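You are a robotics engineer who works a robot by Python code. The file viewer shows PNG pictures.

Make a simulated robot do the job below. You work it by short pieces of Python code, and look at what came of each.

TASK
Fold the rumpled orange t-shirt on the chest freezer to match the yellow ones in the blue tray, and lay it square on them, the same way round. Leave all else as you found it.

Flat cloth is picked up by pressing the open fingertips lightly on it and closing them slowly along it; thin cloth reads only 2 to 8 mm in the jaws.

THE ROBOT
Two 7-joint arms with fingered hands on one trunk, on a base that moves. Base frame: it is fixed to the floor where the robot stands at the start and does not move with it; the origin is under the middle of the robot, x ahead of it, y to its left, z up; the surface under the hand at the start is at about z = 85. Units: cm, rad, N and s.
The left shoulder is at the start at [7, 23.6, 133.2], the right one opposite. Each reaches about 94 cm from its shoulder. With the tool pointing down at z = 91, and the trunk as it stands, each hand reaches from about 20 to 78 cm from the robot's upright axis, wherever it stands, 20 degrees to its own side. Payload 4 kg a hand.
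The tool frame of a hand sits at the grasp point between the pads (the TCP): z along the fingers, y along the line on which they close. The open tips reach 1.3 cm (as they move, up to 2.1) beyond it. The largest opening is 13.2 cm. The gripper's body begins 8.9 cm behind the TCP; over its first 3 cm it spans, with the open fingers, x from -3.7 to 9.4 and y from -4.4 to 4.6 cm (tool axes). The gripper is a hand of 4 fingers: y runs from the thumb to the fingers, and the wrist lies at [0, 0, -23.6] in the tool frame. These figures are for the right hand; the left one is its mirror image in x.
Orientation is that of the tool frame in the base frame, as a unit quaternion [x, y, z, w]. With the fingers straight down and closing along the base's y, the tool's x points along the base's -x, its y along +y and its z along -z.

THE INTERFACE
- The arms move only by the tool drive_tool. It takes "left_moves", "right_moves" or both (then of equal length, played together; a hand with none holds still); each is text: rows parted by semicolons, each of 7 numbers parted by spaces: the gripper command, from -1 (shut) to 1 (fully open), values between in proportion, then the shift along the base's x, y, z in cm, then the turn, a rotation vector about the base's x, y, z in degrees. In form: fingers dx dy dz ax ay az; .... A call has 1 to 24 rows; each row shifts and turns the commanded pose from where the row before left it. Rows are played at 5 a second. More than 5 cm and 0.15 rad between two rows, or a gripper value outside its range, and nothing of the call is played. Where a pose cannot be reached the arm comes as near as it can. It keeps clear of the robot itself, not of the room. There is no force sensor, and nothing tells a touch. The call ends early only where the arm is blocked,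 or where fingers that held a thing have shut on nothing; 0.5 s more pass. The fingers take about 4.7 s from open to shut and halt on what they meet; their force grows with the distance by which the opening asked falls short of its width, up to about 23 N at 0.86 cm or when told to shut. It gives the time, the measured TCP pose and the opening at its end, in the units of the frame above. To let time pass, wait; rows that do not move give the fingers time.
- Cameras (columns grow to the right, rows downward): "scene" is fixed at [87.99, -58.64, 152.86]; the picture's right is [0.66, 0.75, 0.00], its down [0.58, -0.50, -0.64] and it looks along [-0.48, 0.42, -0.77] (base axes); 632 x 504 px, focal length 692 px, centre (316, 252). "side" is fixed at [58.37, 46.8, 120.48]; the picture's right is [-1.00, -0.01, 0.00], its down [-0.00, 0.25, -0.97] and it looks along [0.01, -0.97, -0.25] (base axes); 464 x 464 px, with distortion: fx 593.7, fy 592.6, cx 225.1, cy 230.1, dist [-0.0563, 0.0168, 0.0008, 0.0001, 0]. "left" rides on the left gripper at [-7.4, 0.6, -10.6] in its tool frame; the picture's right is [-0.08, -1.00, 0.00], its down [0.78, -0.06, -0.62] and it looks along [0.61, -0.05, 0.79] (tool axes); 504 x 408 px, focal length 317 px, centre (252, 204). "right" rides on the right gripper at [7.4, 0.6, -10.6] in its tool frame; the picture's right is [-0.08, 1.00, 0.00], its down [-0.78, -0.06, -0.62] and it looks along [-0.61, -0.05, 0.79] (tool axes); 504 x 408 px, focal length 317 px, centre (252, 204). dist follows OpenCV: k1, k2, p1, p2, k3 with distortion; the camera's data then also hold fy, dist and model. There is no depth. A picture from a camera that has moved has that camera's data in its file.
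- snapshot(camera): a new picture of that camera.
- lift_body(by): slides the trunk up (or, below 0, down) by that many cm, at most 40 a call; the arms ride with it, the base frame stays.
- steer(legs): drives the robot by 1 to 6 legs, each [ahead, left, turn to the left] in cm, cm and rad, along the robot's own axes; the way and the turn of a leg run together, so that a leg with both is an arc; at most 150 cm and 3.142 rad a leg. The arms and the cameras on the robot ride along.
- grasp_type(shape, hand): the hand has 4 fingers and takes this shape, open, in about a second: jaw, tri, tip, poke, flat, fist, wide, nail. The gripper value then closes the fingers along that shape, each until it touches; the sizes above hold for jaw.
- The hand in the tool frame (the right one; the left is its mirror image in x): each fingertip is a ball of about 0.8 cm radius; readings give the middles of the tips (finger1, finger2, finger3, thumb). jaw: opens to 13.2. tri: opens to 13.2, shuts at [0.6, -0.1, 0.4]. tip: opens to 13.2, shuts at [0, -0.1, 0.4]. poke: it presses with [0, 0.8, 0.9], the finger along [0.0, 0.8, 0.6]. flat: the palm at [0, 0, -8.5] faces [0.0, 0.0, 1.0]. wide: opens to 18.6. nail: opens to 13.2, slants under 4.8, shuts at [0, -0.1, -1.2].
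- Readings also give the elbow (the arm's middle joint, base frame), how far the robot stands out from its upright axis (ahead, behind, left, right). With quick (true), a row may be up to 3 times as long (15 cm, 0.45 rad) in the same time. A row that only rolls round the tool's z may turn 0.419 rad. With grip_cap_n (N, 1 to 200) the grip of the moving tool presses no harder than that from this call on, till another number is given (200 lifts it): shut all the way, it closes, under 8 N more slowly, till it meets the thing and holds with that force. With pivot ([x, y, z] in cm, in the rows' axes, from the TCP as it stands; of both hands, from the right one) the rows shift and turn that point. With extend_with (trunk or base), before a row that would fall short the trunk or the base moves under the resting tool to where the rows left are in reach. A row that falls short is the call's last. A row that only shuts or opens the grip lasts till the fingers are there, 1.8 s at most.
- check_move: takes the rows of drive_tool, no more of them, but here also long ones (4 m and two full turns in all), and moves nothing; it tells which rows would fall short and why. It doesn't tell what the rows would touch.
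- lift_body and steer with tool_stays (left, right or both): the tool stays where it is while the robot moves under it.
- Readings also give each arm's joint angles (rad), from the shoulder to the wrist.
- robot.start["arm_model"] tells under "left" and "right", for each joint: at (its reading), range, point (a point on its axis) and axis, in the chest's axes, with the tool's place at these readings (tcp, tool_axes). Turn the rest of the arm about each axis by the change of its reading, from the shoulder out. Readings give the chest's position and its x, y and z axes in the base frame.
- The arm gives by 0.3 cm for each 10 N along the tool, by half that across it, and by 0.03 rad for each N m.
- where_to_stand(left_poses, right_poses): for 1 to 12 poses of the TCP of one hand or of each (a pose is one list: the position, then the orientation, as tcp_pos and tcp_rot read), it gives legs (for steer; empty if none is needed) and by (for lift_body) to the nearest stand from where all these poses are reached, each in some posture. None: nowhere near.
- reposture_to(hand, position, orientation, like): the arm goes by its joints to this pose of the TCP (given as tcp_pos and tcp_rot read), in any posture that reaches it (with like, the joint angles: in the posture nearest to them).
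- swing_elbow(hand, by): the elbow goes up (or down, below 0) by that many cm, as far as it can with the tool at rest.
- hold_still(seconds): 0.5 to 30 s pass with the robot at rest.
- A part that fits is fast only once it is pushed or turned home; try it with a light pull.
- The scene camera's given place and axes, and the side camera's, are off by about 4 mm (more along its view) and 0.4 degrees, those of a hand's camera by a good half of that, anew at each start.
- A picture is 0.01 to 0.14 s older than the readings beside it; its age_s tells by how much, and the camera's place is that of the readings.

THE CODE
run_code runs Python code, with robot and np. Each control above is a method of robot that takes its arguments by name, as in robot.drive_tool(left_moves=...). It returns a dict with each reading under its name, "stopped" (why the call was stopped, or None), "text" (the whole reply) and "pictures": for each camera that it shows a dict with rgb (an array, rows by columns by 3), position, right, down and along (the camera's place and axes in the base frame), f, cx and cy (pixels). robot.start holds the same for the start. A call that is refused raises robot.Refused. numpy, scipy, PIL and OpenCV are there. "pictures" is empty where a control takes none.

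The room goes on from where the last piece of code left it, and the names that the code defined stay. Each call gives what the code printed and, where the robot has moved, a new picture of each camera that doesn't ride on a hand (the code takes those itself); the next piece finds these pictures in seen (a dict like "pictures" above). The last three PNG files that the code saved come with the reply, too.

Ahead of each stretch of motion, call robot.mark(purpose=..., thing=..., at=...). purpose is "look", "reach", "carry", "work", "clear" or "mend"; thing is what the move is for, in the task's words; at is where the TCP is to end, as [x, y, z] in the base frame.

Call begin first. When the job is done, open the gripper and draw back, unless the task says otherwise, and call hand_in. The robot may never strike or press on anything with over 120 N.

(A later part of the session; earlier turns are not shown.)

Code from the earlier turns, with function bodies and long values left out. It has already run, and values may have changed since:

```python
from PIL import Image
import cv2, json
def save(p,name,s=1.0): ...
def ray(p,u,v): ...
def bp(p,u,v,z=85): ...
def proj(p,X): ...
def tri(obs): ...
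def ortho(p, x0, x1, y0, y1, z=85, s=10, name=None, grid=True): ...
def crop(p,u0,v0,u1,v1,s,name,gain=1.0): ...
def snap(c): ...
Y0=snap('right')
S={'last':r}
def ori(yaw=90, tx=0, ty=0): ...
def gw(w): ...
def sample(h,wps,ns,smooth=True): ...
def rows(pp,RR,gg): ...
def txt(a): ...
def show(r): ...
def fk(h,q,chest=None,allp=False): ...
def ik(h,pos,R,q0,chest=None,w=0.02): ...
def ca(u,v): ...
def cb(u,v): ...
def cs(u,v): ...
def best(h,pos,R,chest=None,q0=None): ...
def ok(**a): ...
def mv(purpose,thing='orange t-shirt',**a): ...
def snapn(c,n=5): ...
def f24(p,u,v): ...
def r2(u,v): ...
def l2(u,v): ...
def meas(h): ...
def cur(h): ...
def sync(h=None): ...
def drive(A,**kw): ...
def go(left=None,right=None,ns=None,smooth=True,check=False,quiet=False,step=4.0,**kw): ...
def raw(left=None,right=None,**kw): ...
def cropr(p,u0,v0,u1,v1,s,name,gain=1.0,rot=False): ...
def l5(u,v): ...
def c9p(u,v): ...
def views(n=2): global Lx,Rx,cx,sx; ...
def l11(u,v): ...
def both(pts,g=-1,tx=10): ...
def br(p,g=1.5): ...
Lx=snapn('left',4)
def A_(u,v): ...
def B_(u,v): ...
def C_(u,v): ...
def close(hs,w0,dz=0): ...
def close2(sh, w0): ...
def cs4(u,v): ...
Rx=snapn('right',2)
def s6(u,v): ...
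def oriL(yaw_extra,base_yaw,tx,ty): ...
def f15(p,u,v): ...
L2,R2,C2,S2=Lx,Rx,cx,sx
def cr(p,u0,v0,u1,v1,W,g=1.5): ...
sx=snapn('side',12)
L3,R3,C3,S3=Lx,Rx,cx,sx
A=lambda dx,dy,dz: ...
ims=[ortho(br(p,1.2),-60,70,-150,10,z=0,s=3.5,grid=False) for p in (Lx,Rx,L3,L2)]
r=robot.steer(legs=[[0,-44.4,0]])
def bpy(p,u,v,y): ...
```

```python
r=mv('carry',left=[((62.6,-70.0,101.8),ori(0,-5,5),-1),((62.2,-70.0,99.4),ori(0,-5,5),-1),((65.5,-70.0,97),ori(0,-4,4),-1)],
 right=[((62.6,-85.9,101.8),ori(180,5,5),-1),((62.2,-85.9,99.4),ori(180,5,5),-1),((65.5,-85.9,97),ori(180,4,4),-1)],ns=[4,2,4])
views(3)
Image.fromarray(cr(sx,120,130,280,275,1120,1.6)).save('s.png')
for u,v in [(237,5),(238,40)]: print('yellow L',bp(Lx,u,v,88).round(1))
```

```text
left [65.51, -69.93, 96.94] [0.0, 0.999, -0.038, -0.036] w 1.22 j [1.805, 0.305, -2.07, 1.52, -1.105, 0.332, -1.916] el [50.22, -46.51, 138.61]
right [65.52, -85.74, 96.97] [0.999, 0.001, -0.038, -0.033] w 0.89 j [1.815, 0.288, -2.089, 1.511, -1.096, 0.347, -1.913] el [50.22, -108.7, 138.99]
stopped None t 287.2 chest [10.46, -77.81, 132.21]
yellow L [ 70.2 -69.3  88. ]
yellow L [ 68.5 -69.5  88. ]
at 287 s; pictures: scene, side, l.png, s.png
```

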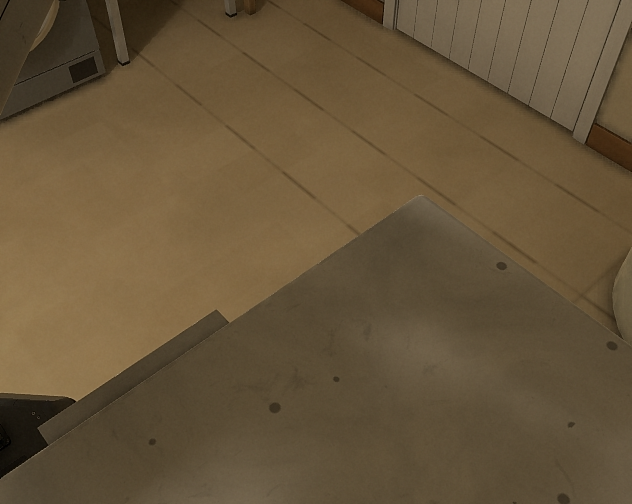

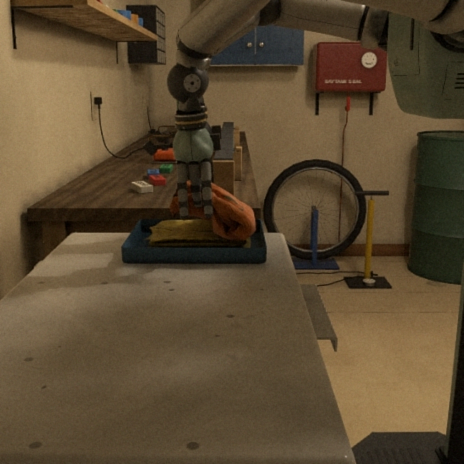

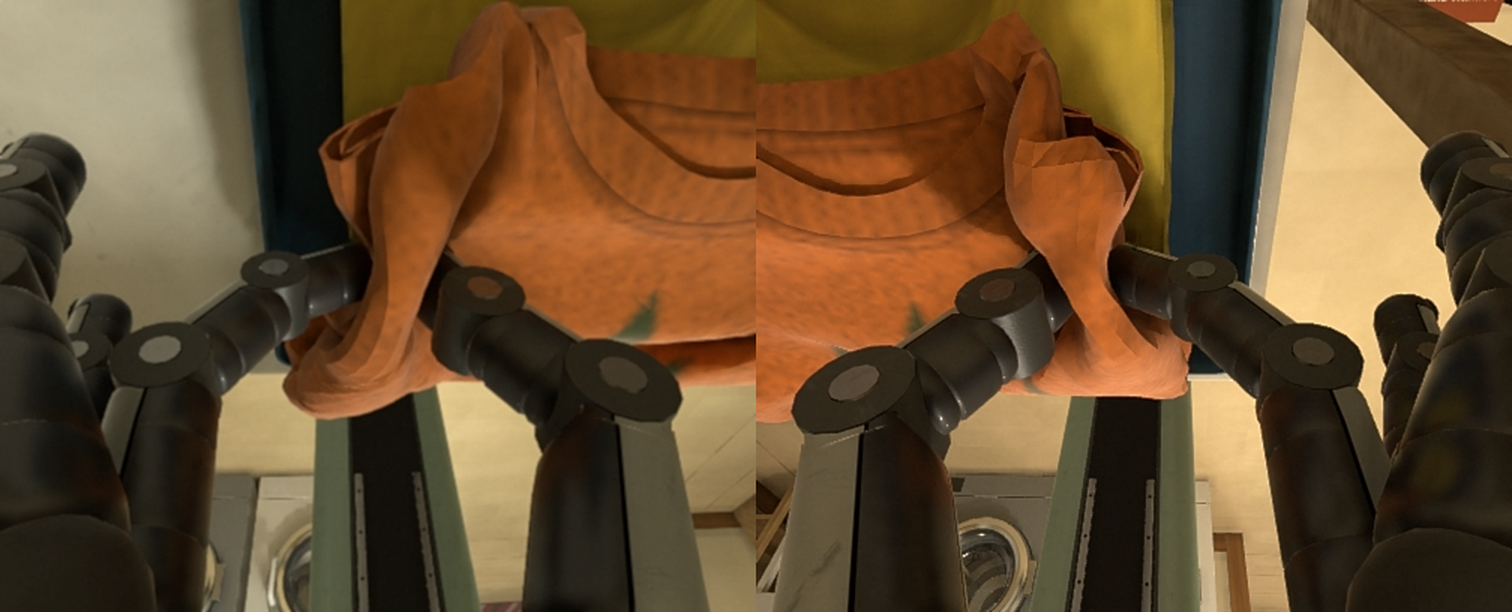

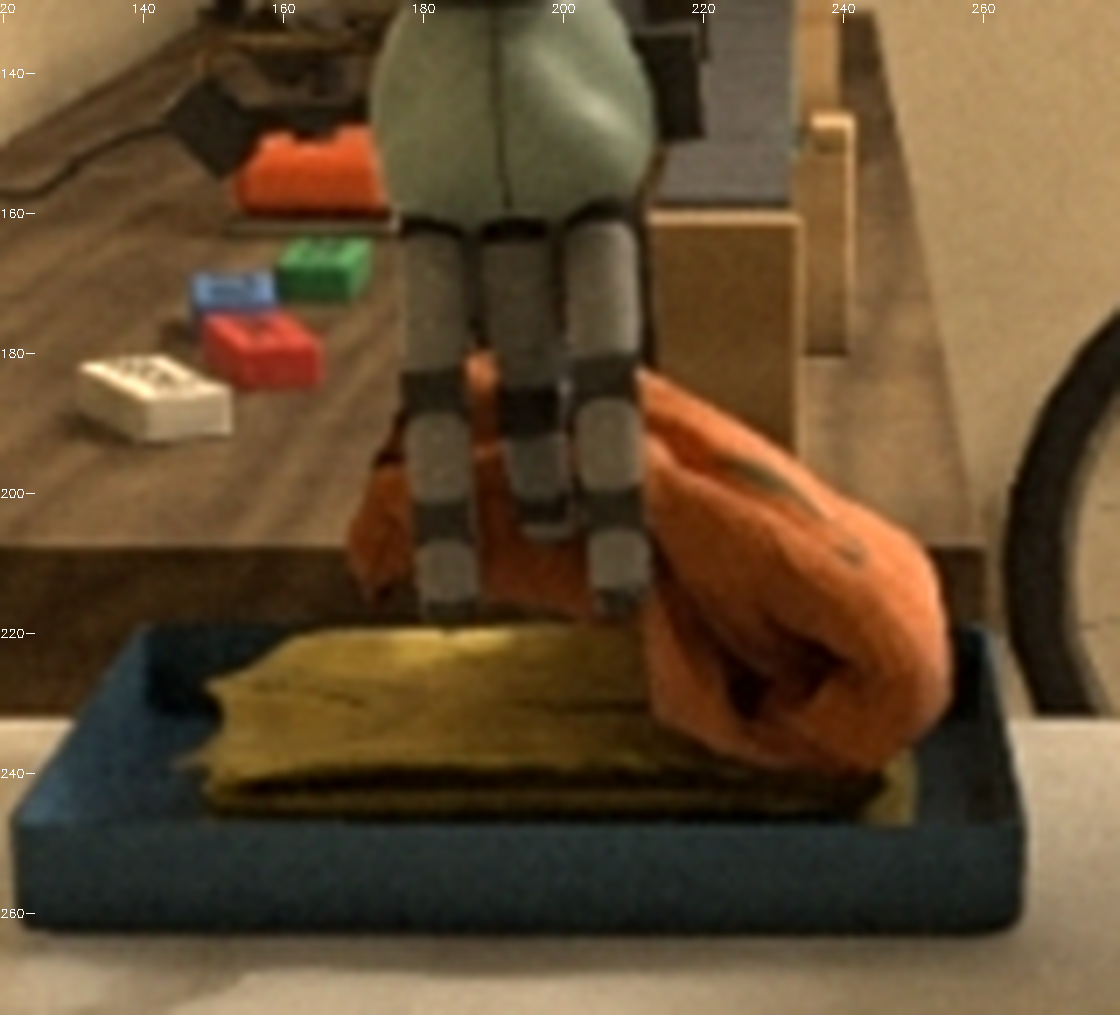

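```python
print(bp(Lx,189,255,91.3).round(1),bp(Rx,289,250,91.3).round(1))
r=mv('carry',left=[((68.3,-70.2,94.3),ori(0,-3,2),-1),((69.5,-70.2,91.8),ori(0,-3,0),-1)],
 right=[((68.3,-86.2,94.3),ori(180,3,2),-1),((69.5,-86.3,91.8),ori(180,3,0),-1)],ns=[4,3])
views(3)
Image.fromarray(cr(sx,120,150,280,275,1120,1.6)).save('s.png')
```

```text
[ 54.  -66.3  91.3] [ 54.5 -87.3  91.3]
left [69.52, -70.17, 91.81] [0.001, 1.0, -0.027, -0.001] w 1.22 j [1.709, 0.22, -2.131, 1.34, -1.028, 0.269, -1.984] el [51.2, -49.4, 135.3]
right [69.43, -86.08, 91.81] [1.0, -0.001, 0.0, -0.026] w 0.89 j [1.719, 0.225, -2.149, 1.354, -1.014, 0.272, -1.976] el [51.11, -106.61, 135.6]
stopped None t 289.0 chest [10.39, -77.85, 132.2]
at 289 s; pictures: scene, side, l.png, s.png
```

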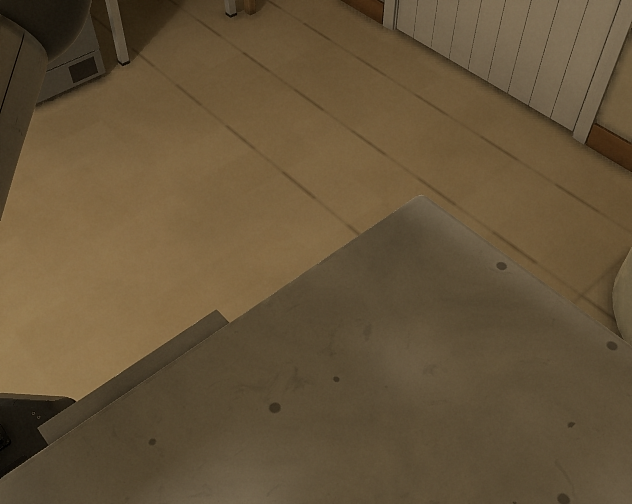

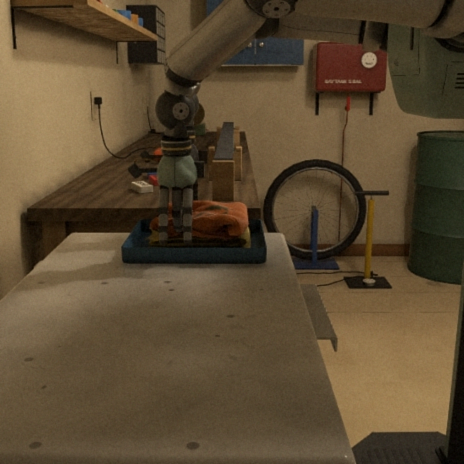

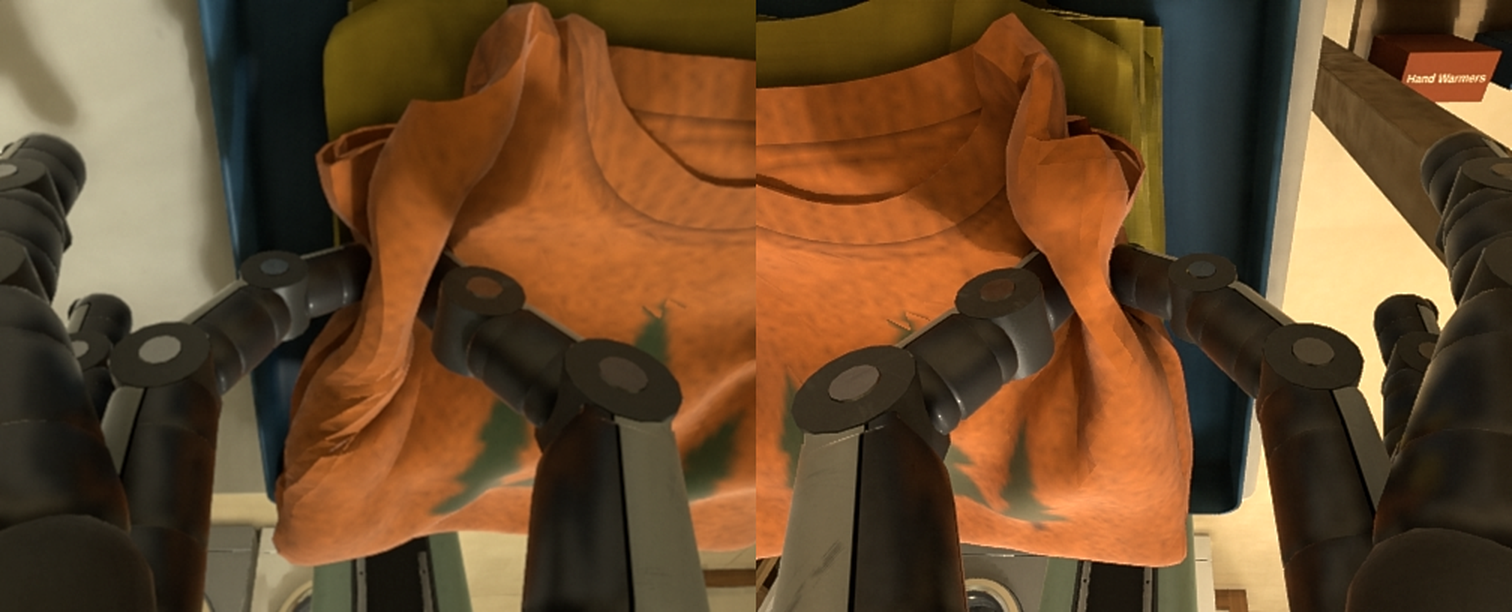

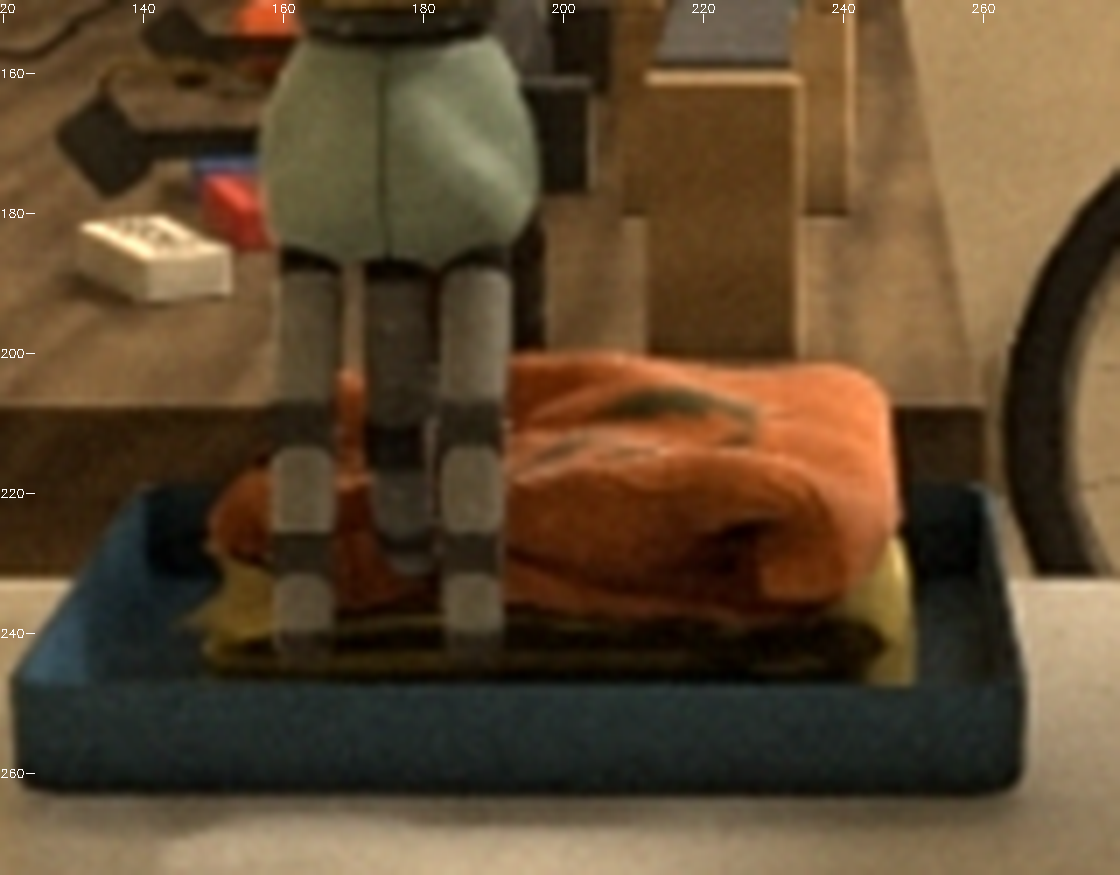

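```python
for z in (90.5,91.5,92.5):
    print(z,'L',bp(Lx,183,362,z).round(1),bp(Lx,190,300,z).round(1),bp(Lx,212,105,z).round(1),'R',bp(Rx,288,365,z).round(1),bp(Rx,291,310,z).round(1),bp(Rx,258,110,z).round(1))
for z in (88,88.7,89.4):
    print(z,'yL',bp(Lx,216,45,z).round(1),bp(Lx,225,155,z).round(1),'yR',bp(Rx,252,30,z).round(1),bp(Rx,271,25,z).round(1),bp(Rx,272,160,z).round(1))
Image.fromarray(np.hstack([cr(Lx,140,0,340,400,600,1.4),cr(Rx,140,0,340,400,600,1.4)])).save('l.png')
```

```text
90.5 L [ 51.8 -66.2  90.5] [ 59.8 -67.1  90.5] [ 72.3 -68.4  90.5] R [ 51.4 -87.3  90.5] [ 58.8 -87.6  90.5] [ 72.1 -86.4  90.5]
91.5 L [ 53.9 -66.4  91.5] [ 61.3 -67.2  91.5] [ 72.7 -68.5  91.5] R [ 53.6 -87.3  91.5] [ 60.4 -87.6  91.5] [ 72.5 -86.5  91.5]
92.5 L [ 56.  -66.7  92.5] [ 62.7 -67.4  92.5] [ 73.1 -68.5  92.5] R [ 55.7 -87.3  92.5] [ 61.9 -87.5  92.5] [ 72.9 -86.5  92.5]
88 yL [ 73.9 -68.5  88. ] [ 68.7 -69.   88. ] yR [ 74.4 -86.2  88. ] [ 74.5 -87.   88. ] [ 68.4 -86.8  88. ]
88.7 yL [ 74.  -68.5  88.7] [ 69.1 -69.   88.7] yR [ 74.5 -86.3  88.7] [ 74.6 -87.   88.7] [ 68.8 -86.8  88.7]
89.4 yL [ 74.1 -68.5  89.4] [ 69.5 -69.   89.4] yR [ 74.6 -86.3  89.4] [ 74.7 -87.   89.4] [ 69.2 -86.8  89.4]
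at 289 s; pictures: l.png
```

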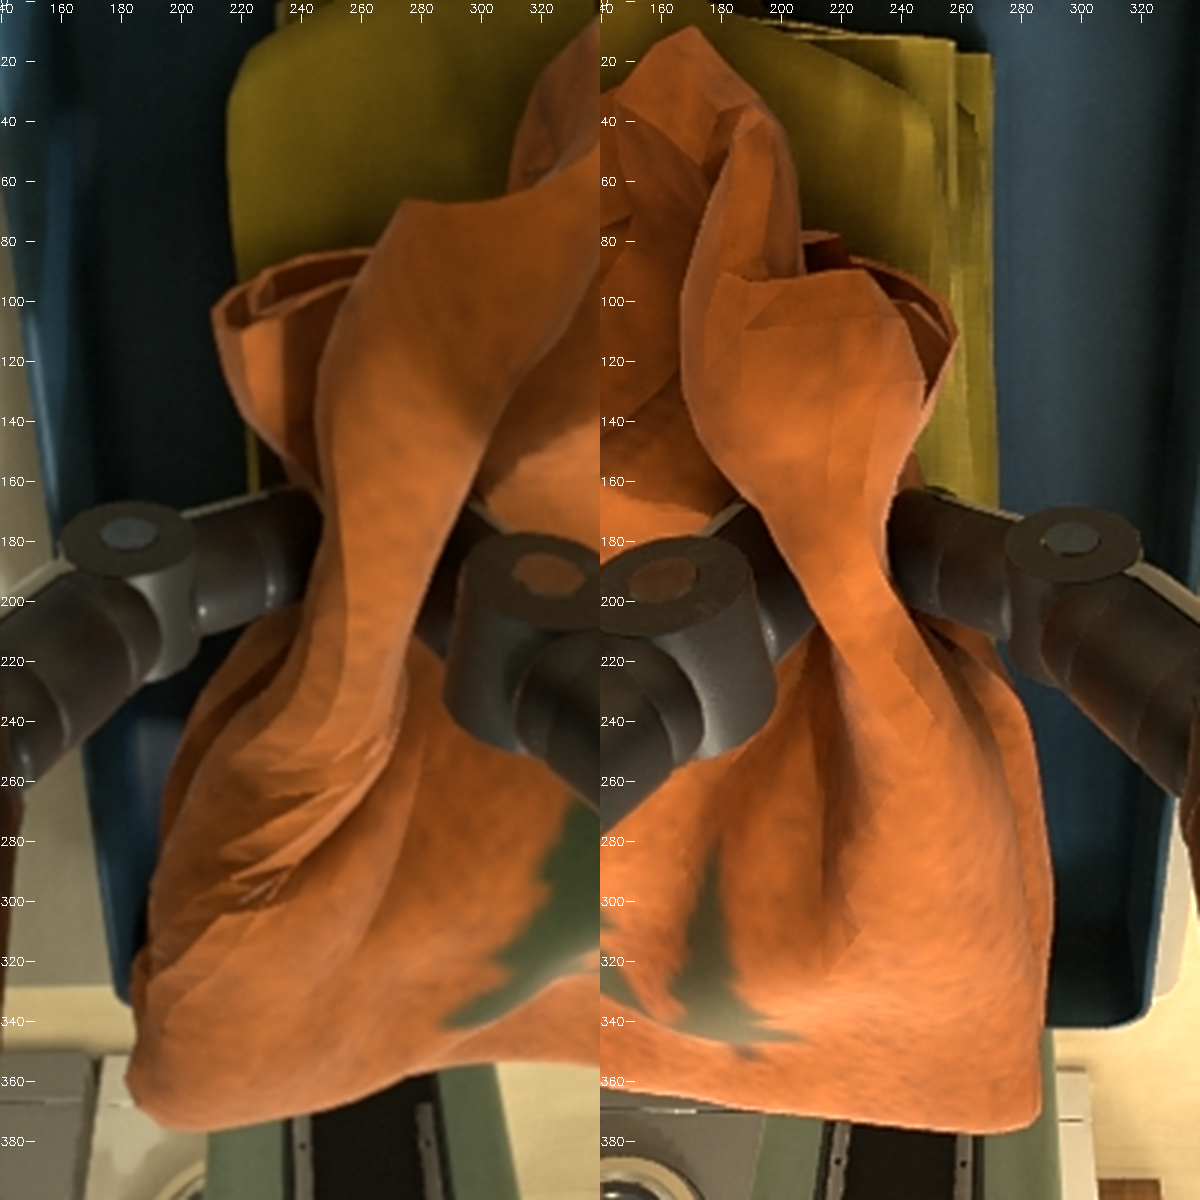

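```python
r=mv('clear',left=[((69.7,-69.9,91.4),ori(0,-3,0),gw(2.4)),((69.8,-69.0,91.4),ori(0,-2,0),gw(3.8)),((70,-67.4,91.9),ori(0,-2,0),gw(4.2)),((69,-66.5,100),ori(0,-6,-6),gw(4.2))],
 right=[((69.7,-86.5,91.4),ori(180,3,0),gw(2.2)),((69.8,-87.2,91.4),ori(180,2,0),gw(3.8)),((70,-88.6,91.9),ori(180,2,0),gw(4.2)),((69,-89,100),ori(180,6,-6),gw(4.2))],ns=[3,3,3,4])
views(3)
Image.fromarray(cr(sx,120,150,280,275,1120,1.6)).save('s.png')
b=ortho(br(Lx,1.2),48,82,-94,-62,z=91,s=22);a=ortho(br(Rx,1.2),48,82,-94,-62,z=91,s=22)
Image.fromarray(np.hstack([b,a])).save('o.png')
```

```text
left [69.07, -66.4, 99.99] [0.0, 0.997, -0.053, 0.051] w 4.11 j [1.887, 0.435, -2.093, 1.627, -1.028, 0.206, -1.937] el [48.41, -42.18, 140.89]
right [69.03, -88.88, 99.96] [0.997, -0.001, 0.053, -0.053] w 4.09 j [1.895, 0.419, -2.107, 1.63, -1.014, 0.208, -1.922] el [48.4, -113.09, 141.08]
stopped None t 292.2 chest [10.44, -77.85, 132.19]
at 292 s; pictures: scene, side, l.png, s.png, o.png
```

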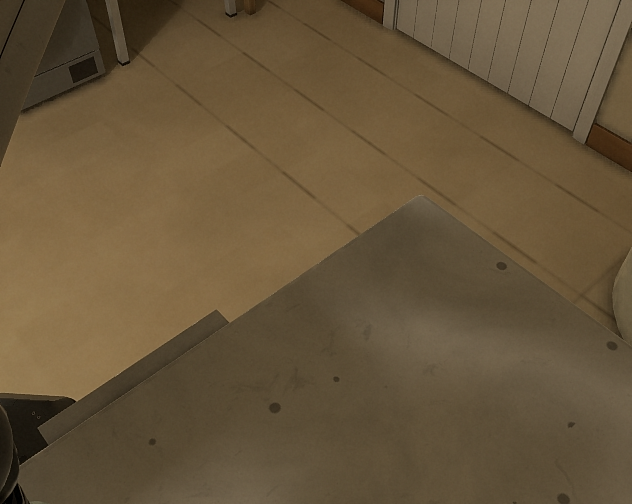

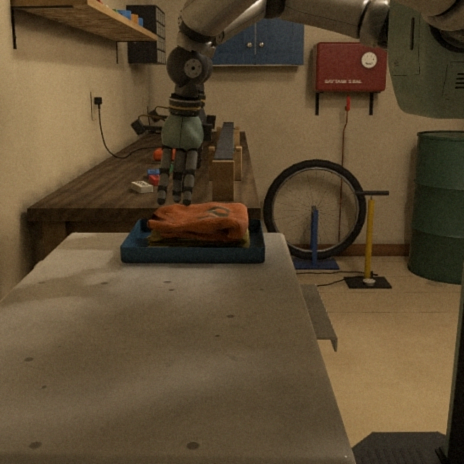

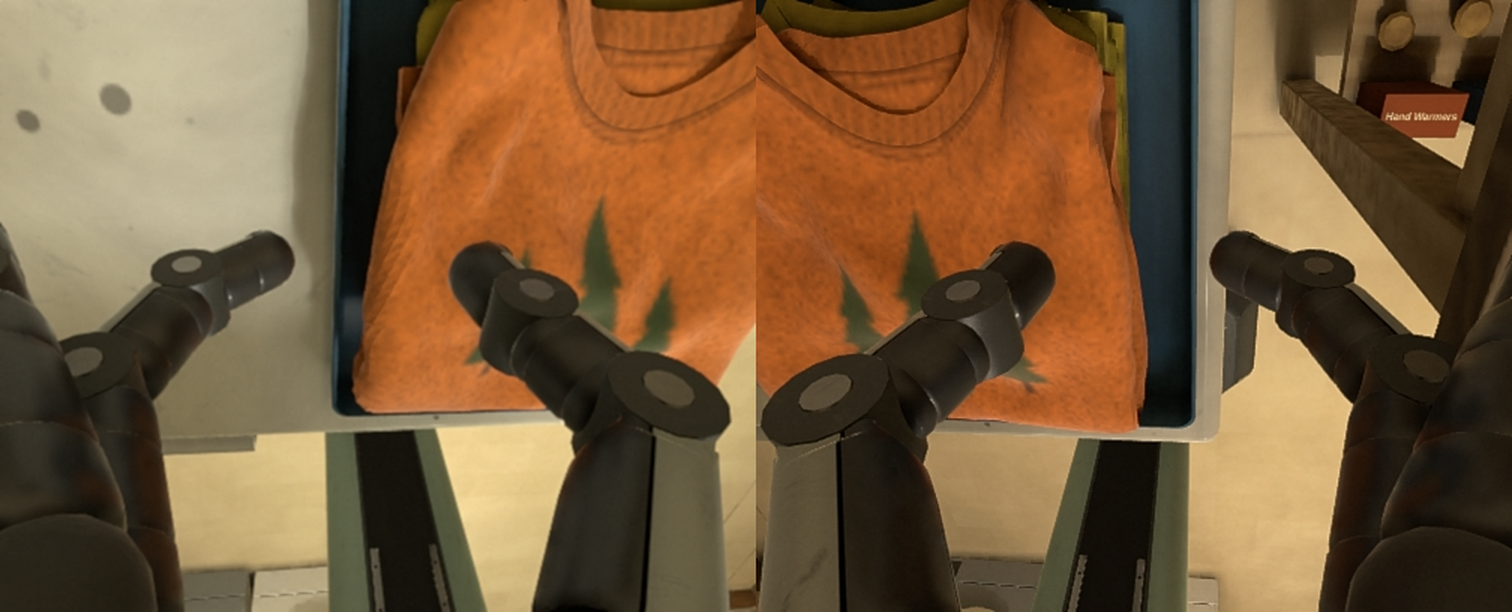

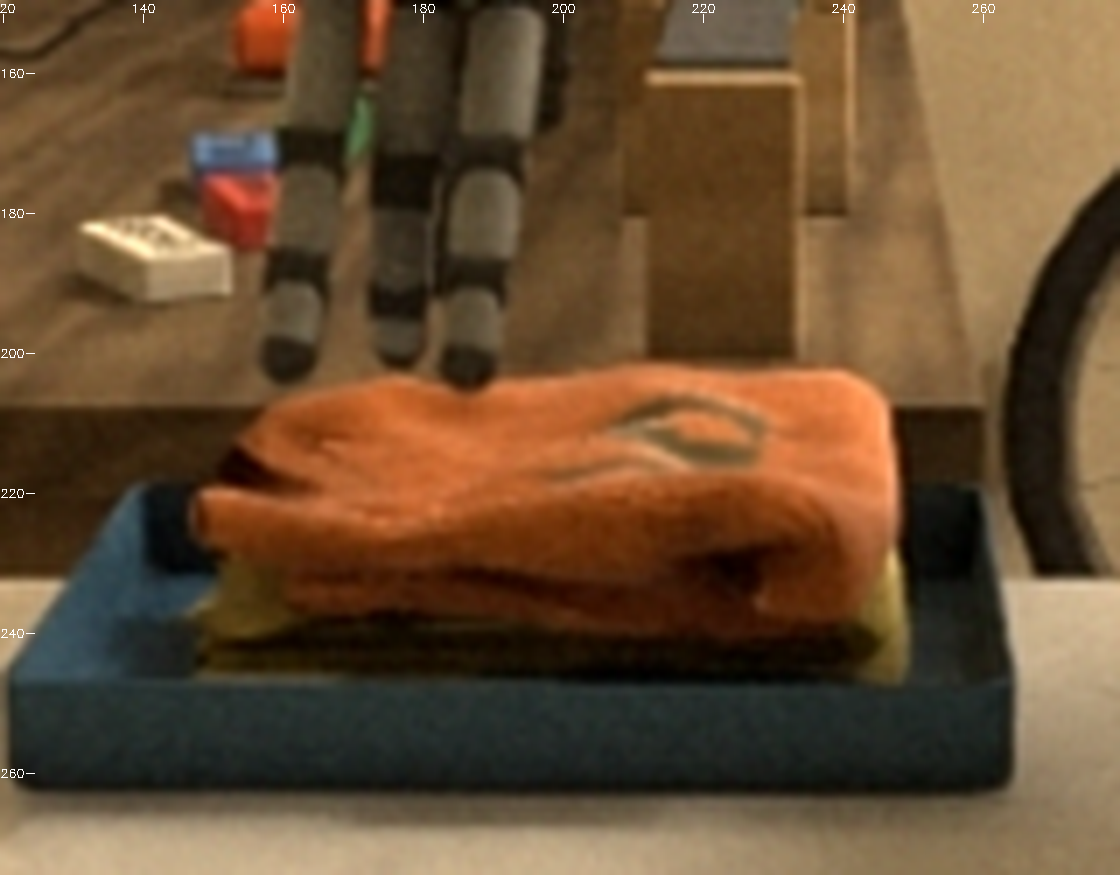

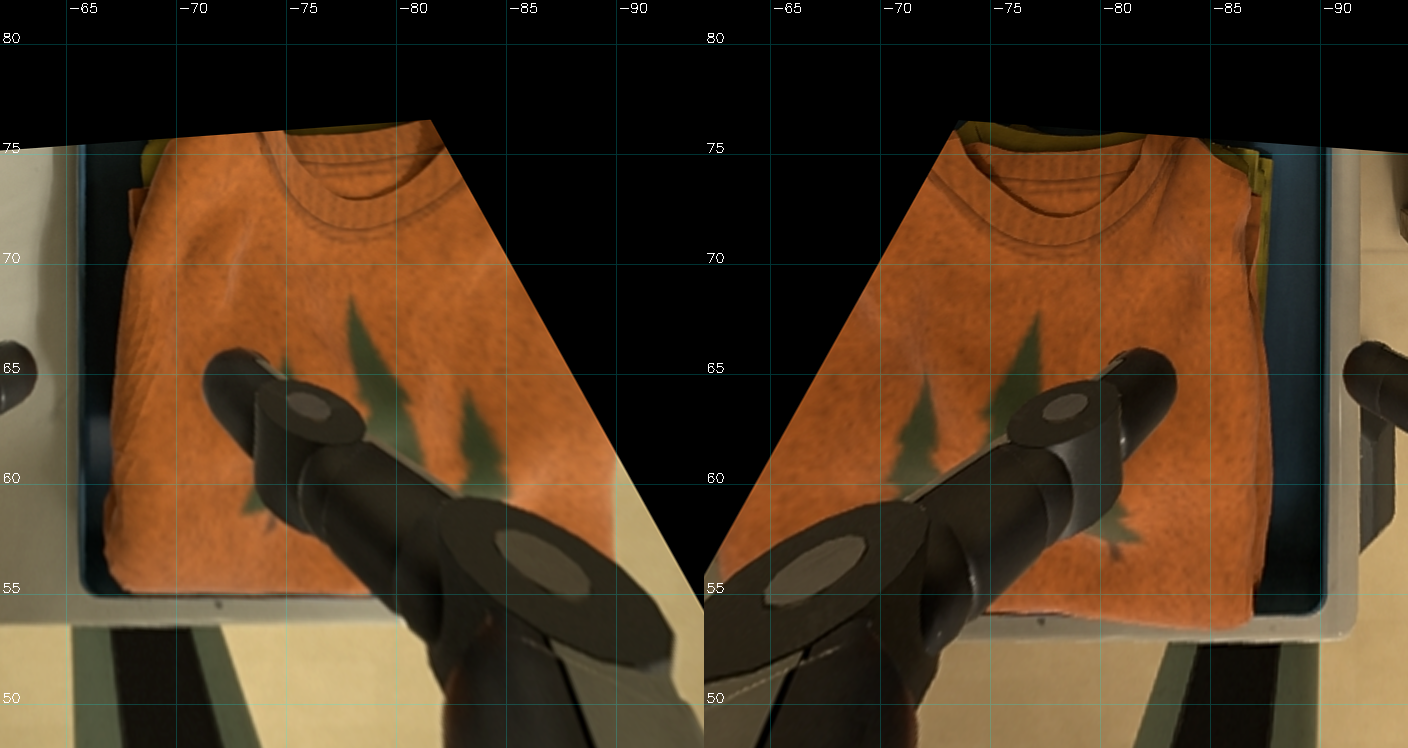

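```python
r=mv('work',left=[((63,-64.5,97),ori(60,-2,0),gw(3.2)),((59.8,-64.9,92.2),ori(90,0,0),gw(3.0))],
 right=[((63,-90,97),ori(120,2,0),gw(3.2)),((59.8,-89.6,92.2),ori(90,0,0),gw(3.0))],ns=[9,6])
views(3)
Image.fromarray(cr(sx,120,150,280,275,1120,1.6)).save('s.png')
```

```text
left [59.89, -64.82, 92.15] [0.708, -0.706, -0.001, 0.0] w 3.01 j [1.642, 0.49, -1.943, 1.778, -1.229, -0.009, -0.293] el [48.91, -40.49, 133.29]
right [59.8, -89.5, 92.19] [-0.707, 0.708, 0.0, -0.003] w 3.04 j [1.644, 0.452, -1.941, 1.765, -1.229, 0.0, -0.271] el [49.31, -114.0, 133.4]
stopped None t 296.2 chest [10.36, -77.84, 132.12]
at 296 s; pictures: scene, side, l.png, s.png
```

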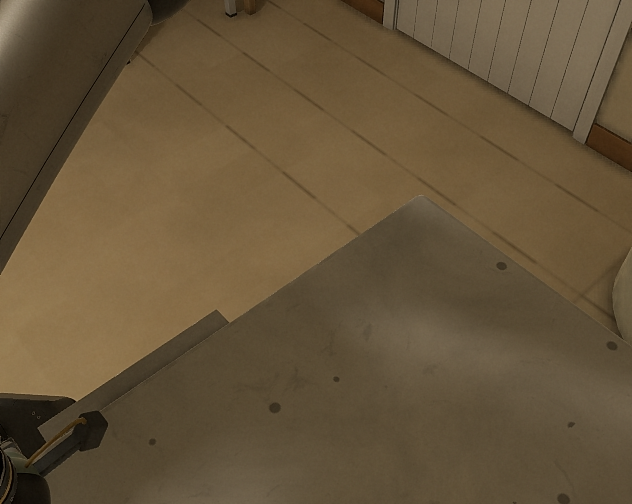

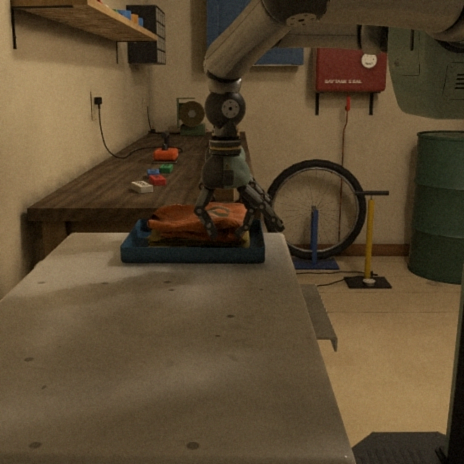

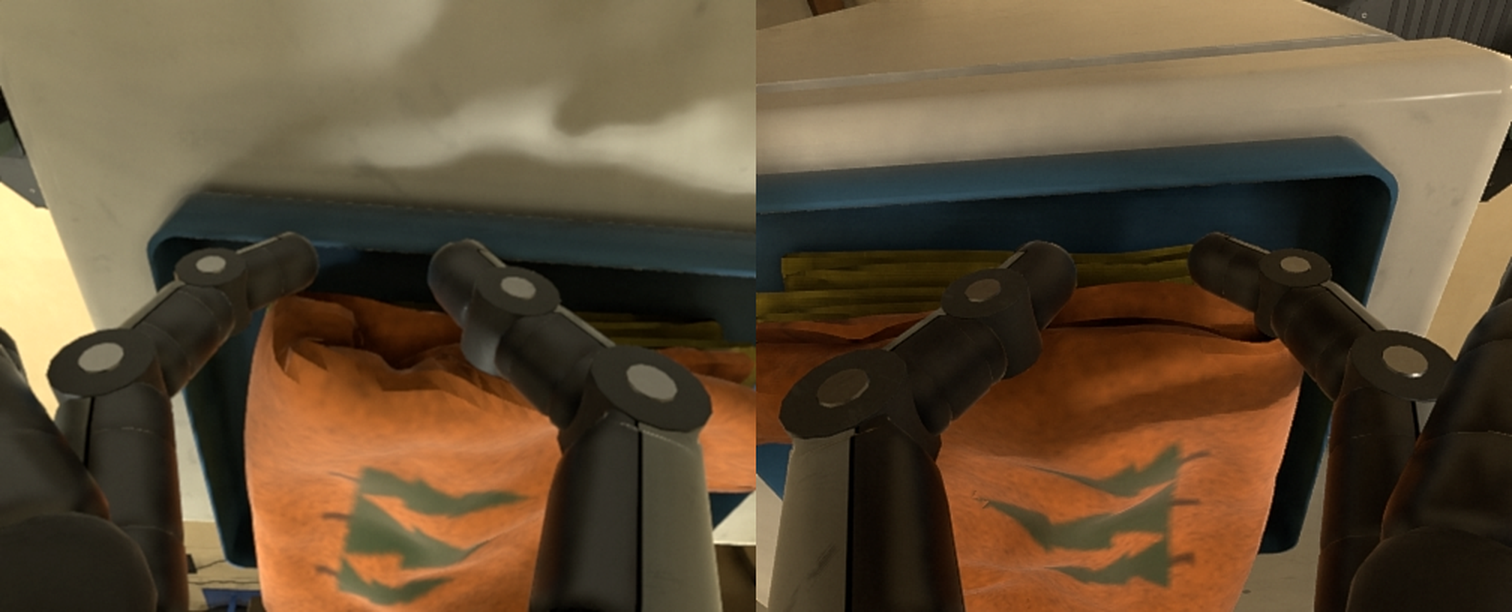

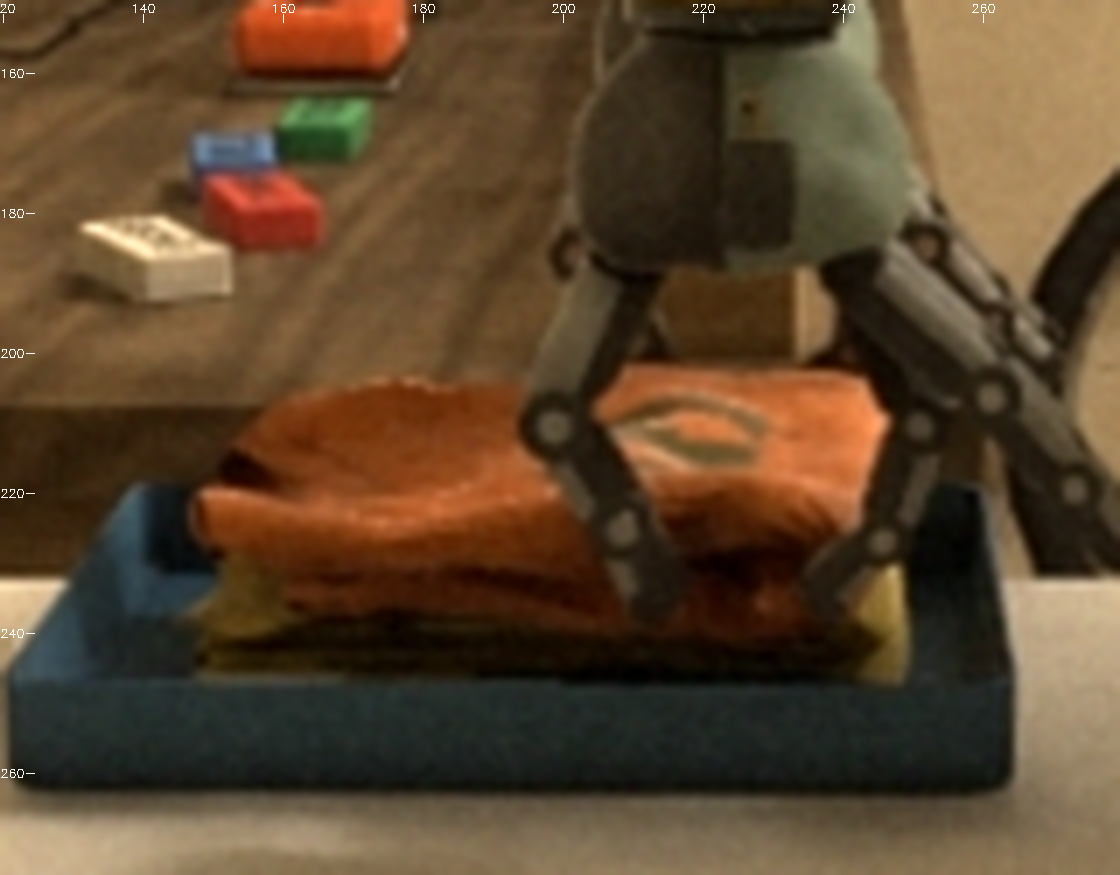

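```python
print('rim',tri([(Lx,106,157),(sx,262.5,247)]),'orange low',tri([(Lx,222,196),(sx,229,240.5)]))
r=mv('work',left=[((60.2,-66.3,90.8),ori(90,0,0),gw(3.0)),((60.2,-68.3,90.7),ori(90,0,0),gw(3.0))],
 right=[((60,-88.8,90.8),ori(90,0,0),gw(3.0)),((60,-88.2,90.7),ori(90,0,0),gw(3.0))],ns=[3,5])
views(3)
Image.fromarray(cr(sx,120,150,280,275,1120,1.6)).save('s.png')
```

```text
rim (array([ 52.5 , -66.08,  88.51]), [0.0, 0.0]) orange low (array([ 58.82, -67.32,  89.5 ]), [0.3, 0.3])
left [60.26, -68.28, 90.68] [0.708, -0.706, -0.001, 0.0] w 2.86 j [1.602, 0.393, -1.934, 1.702, -1.22, -0.019, -0.267] el [50.08, -43.71, 132.11]
right [60.09, -88.13, 90.63] [-0.707, 0.708, 0.0, -0.003] w 3.04 j [1.611, 0.407, -1.946, 1.714, -1.213, -0.016, -0.272] el [49.9, -112.49, 132.3]
stopped None t 298.9 chest [10.37, -77.84, 132.12]
at 299 s; pictures: scene, side, l.png, s.png
```

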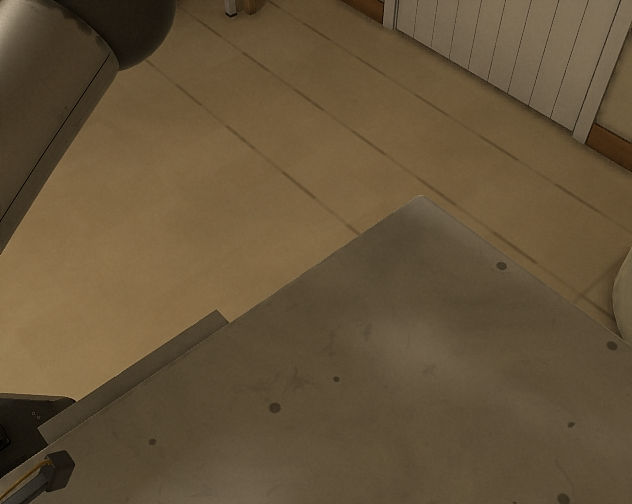

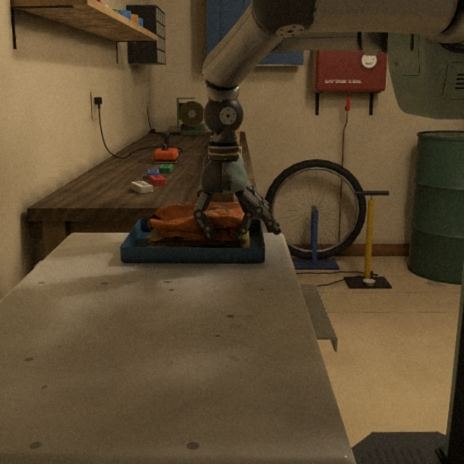

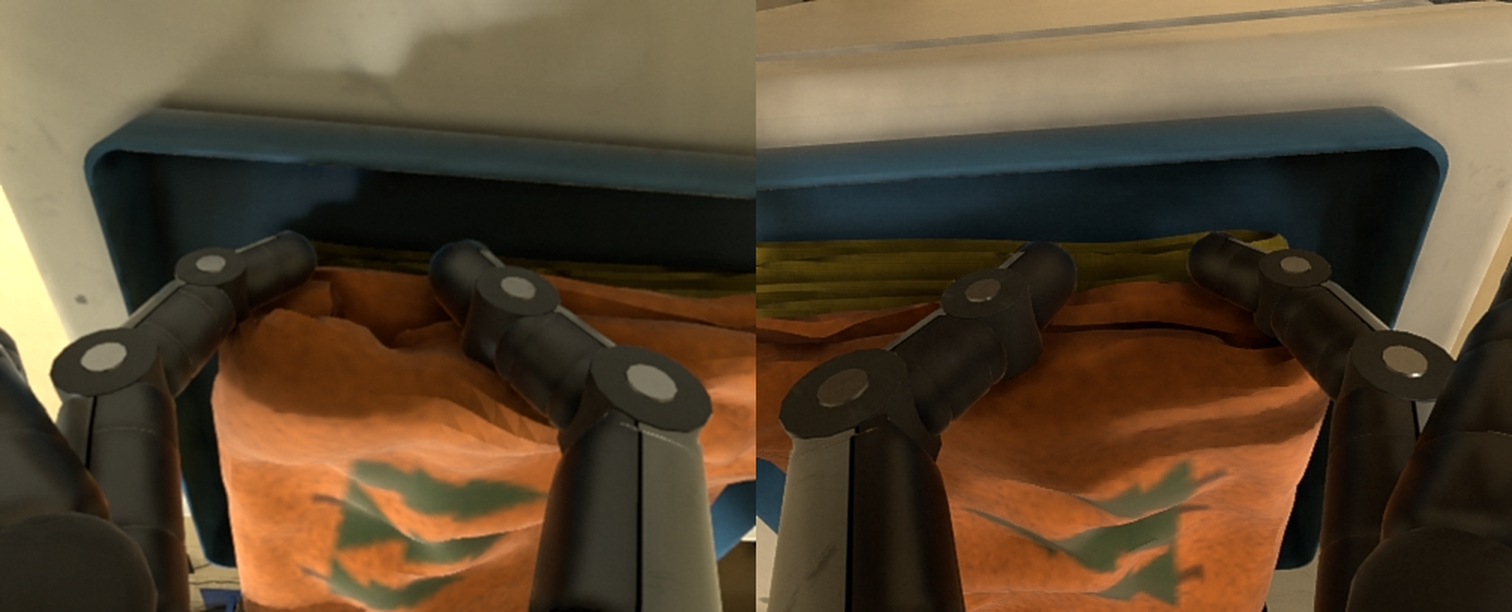

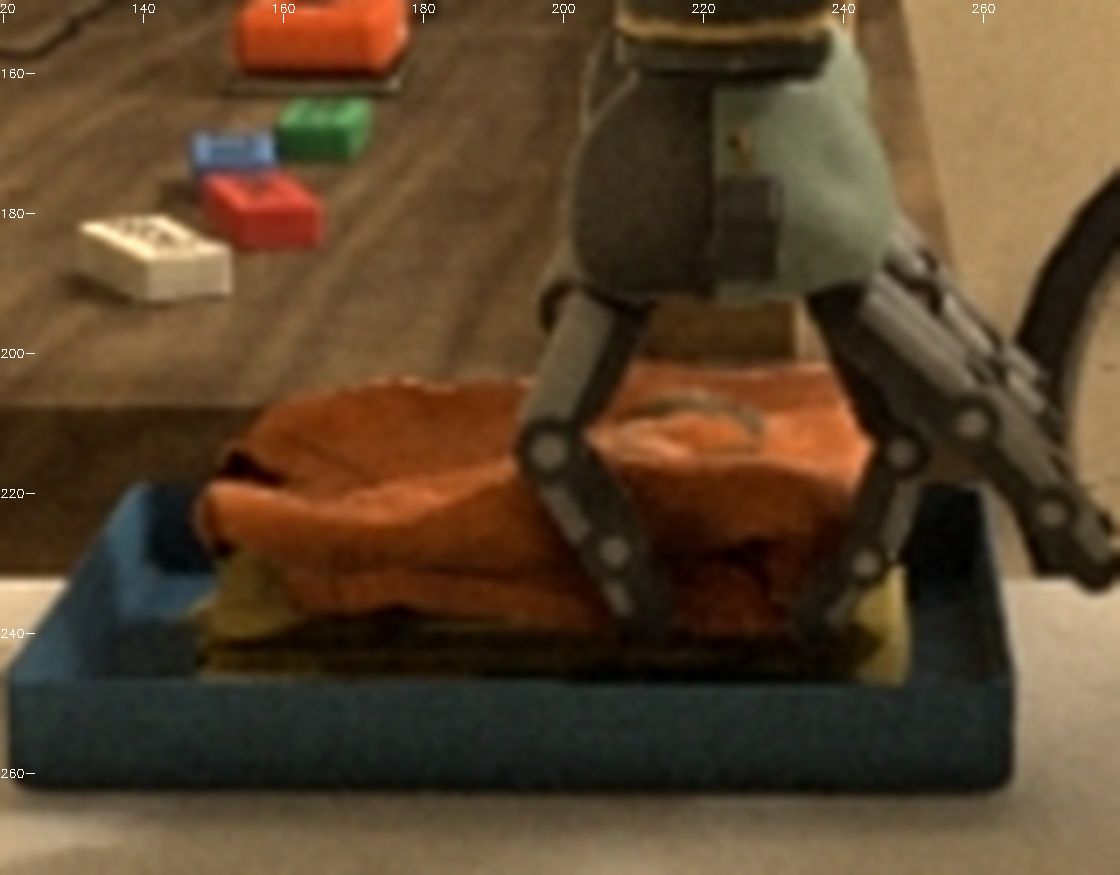

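```python
r=mv('work',left=[((60.2,-69.0,90.6),ori(90,0,0),gw(3.0))],right=[((60,-87.9,90.6),ori(90,0,0),gw(3.0))],ns=[3])
r=mv('clear',left=[((60.2,-66.8,91.6),ori(90,0,0),gw(3.0)),((61,-66,97),ori(90,0,0),gw(5)),((63,-67,104),ori(90,-4,0),gw(9))],
 right=[((60,-89.3,91.6),ori(90,0,0),gw(3.0)),((61,-89.8,97),ori(90,0,0),gw(5)),((63,-89,104),ori(90,4,0),gw(9))],ns=[3,3,5])
views(4)
Image.fromarray(cr(sx,120,150,280,275,1120,1.6)).save('s.png')
b=ortho(br(Lx,1.2),48,82,-94,-62,z=91,s=22);a=ortho(br(Rx,1.2),48,82,-94,-62,z=91,s=22)
Image.fromarray(np.hstack([b,a])).save('o.png')
```

```text
left [60.3, -68.94, 90.56] [0.708, -0.706, -0.001, 0.0] w 3.04 j [1.597, 0.375, -1.93, 1.689, -1.222, -0.019, -0.26] el [50.3, -44.3, 131.92]
right [60.07, -87.93, 90.6] [-0.707, 0.708, 0.001, -0.003] w 3.04 j [1.609, 0.401, -1.944, 1.71, -1.215, -0.016, -0.269] el [49.9, -112.3, 132.2]
stopped None t 300.0 chest [10.35, -77.85, 132.12]
left [63.12, -66.98, 103.98] [0.707, -0.707, 0.025, 0.021] w 8.85 j [1.909, 0.469, -1.95, 1.758, -1.229, 0.265, -0.286] el [47.69, -41.2, 141.9]
right [63.03, -88.98, 104.04] [0.707, -0.707, -0.023, -0.023] w 8.61 j [1.916, 0.469, -1.958, 1.759, -1.225, 0.276, -0.29] el [47.59, -114.6, 142.1]
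stopped None t 302.8 chest [10.33, -77.84, 132.23]
at 303 s; pictures: scene, side, l.png, s.png, o.png
```

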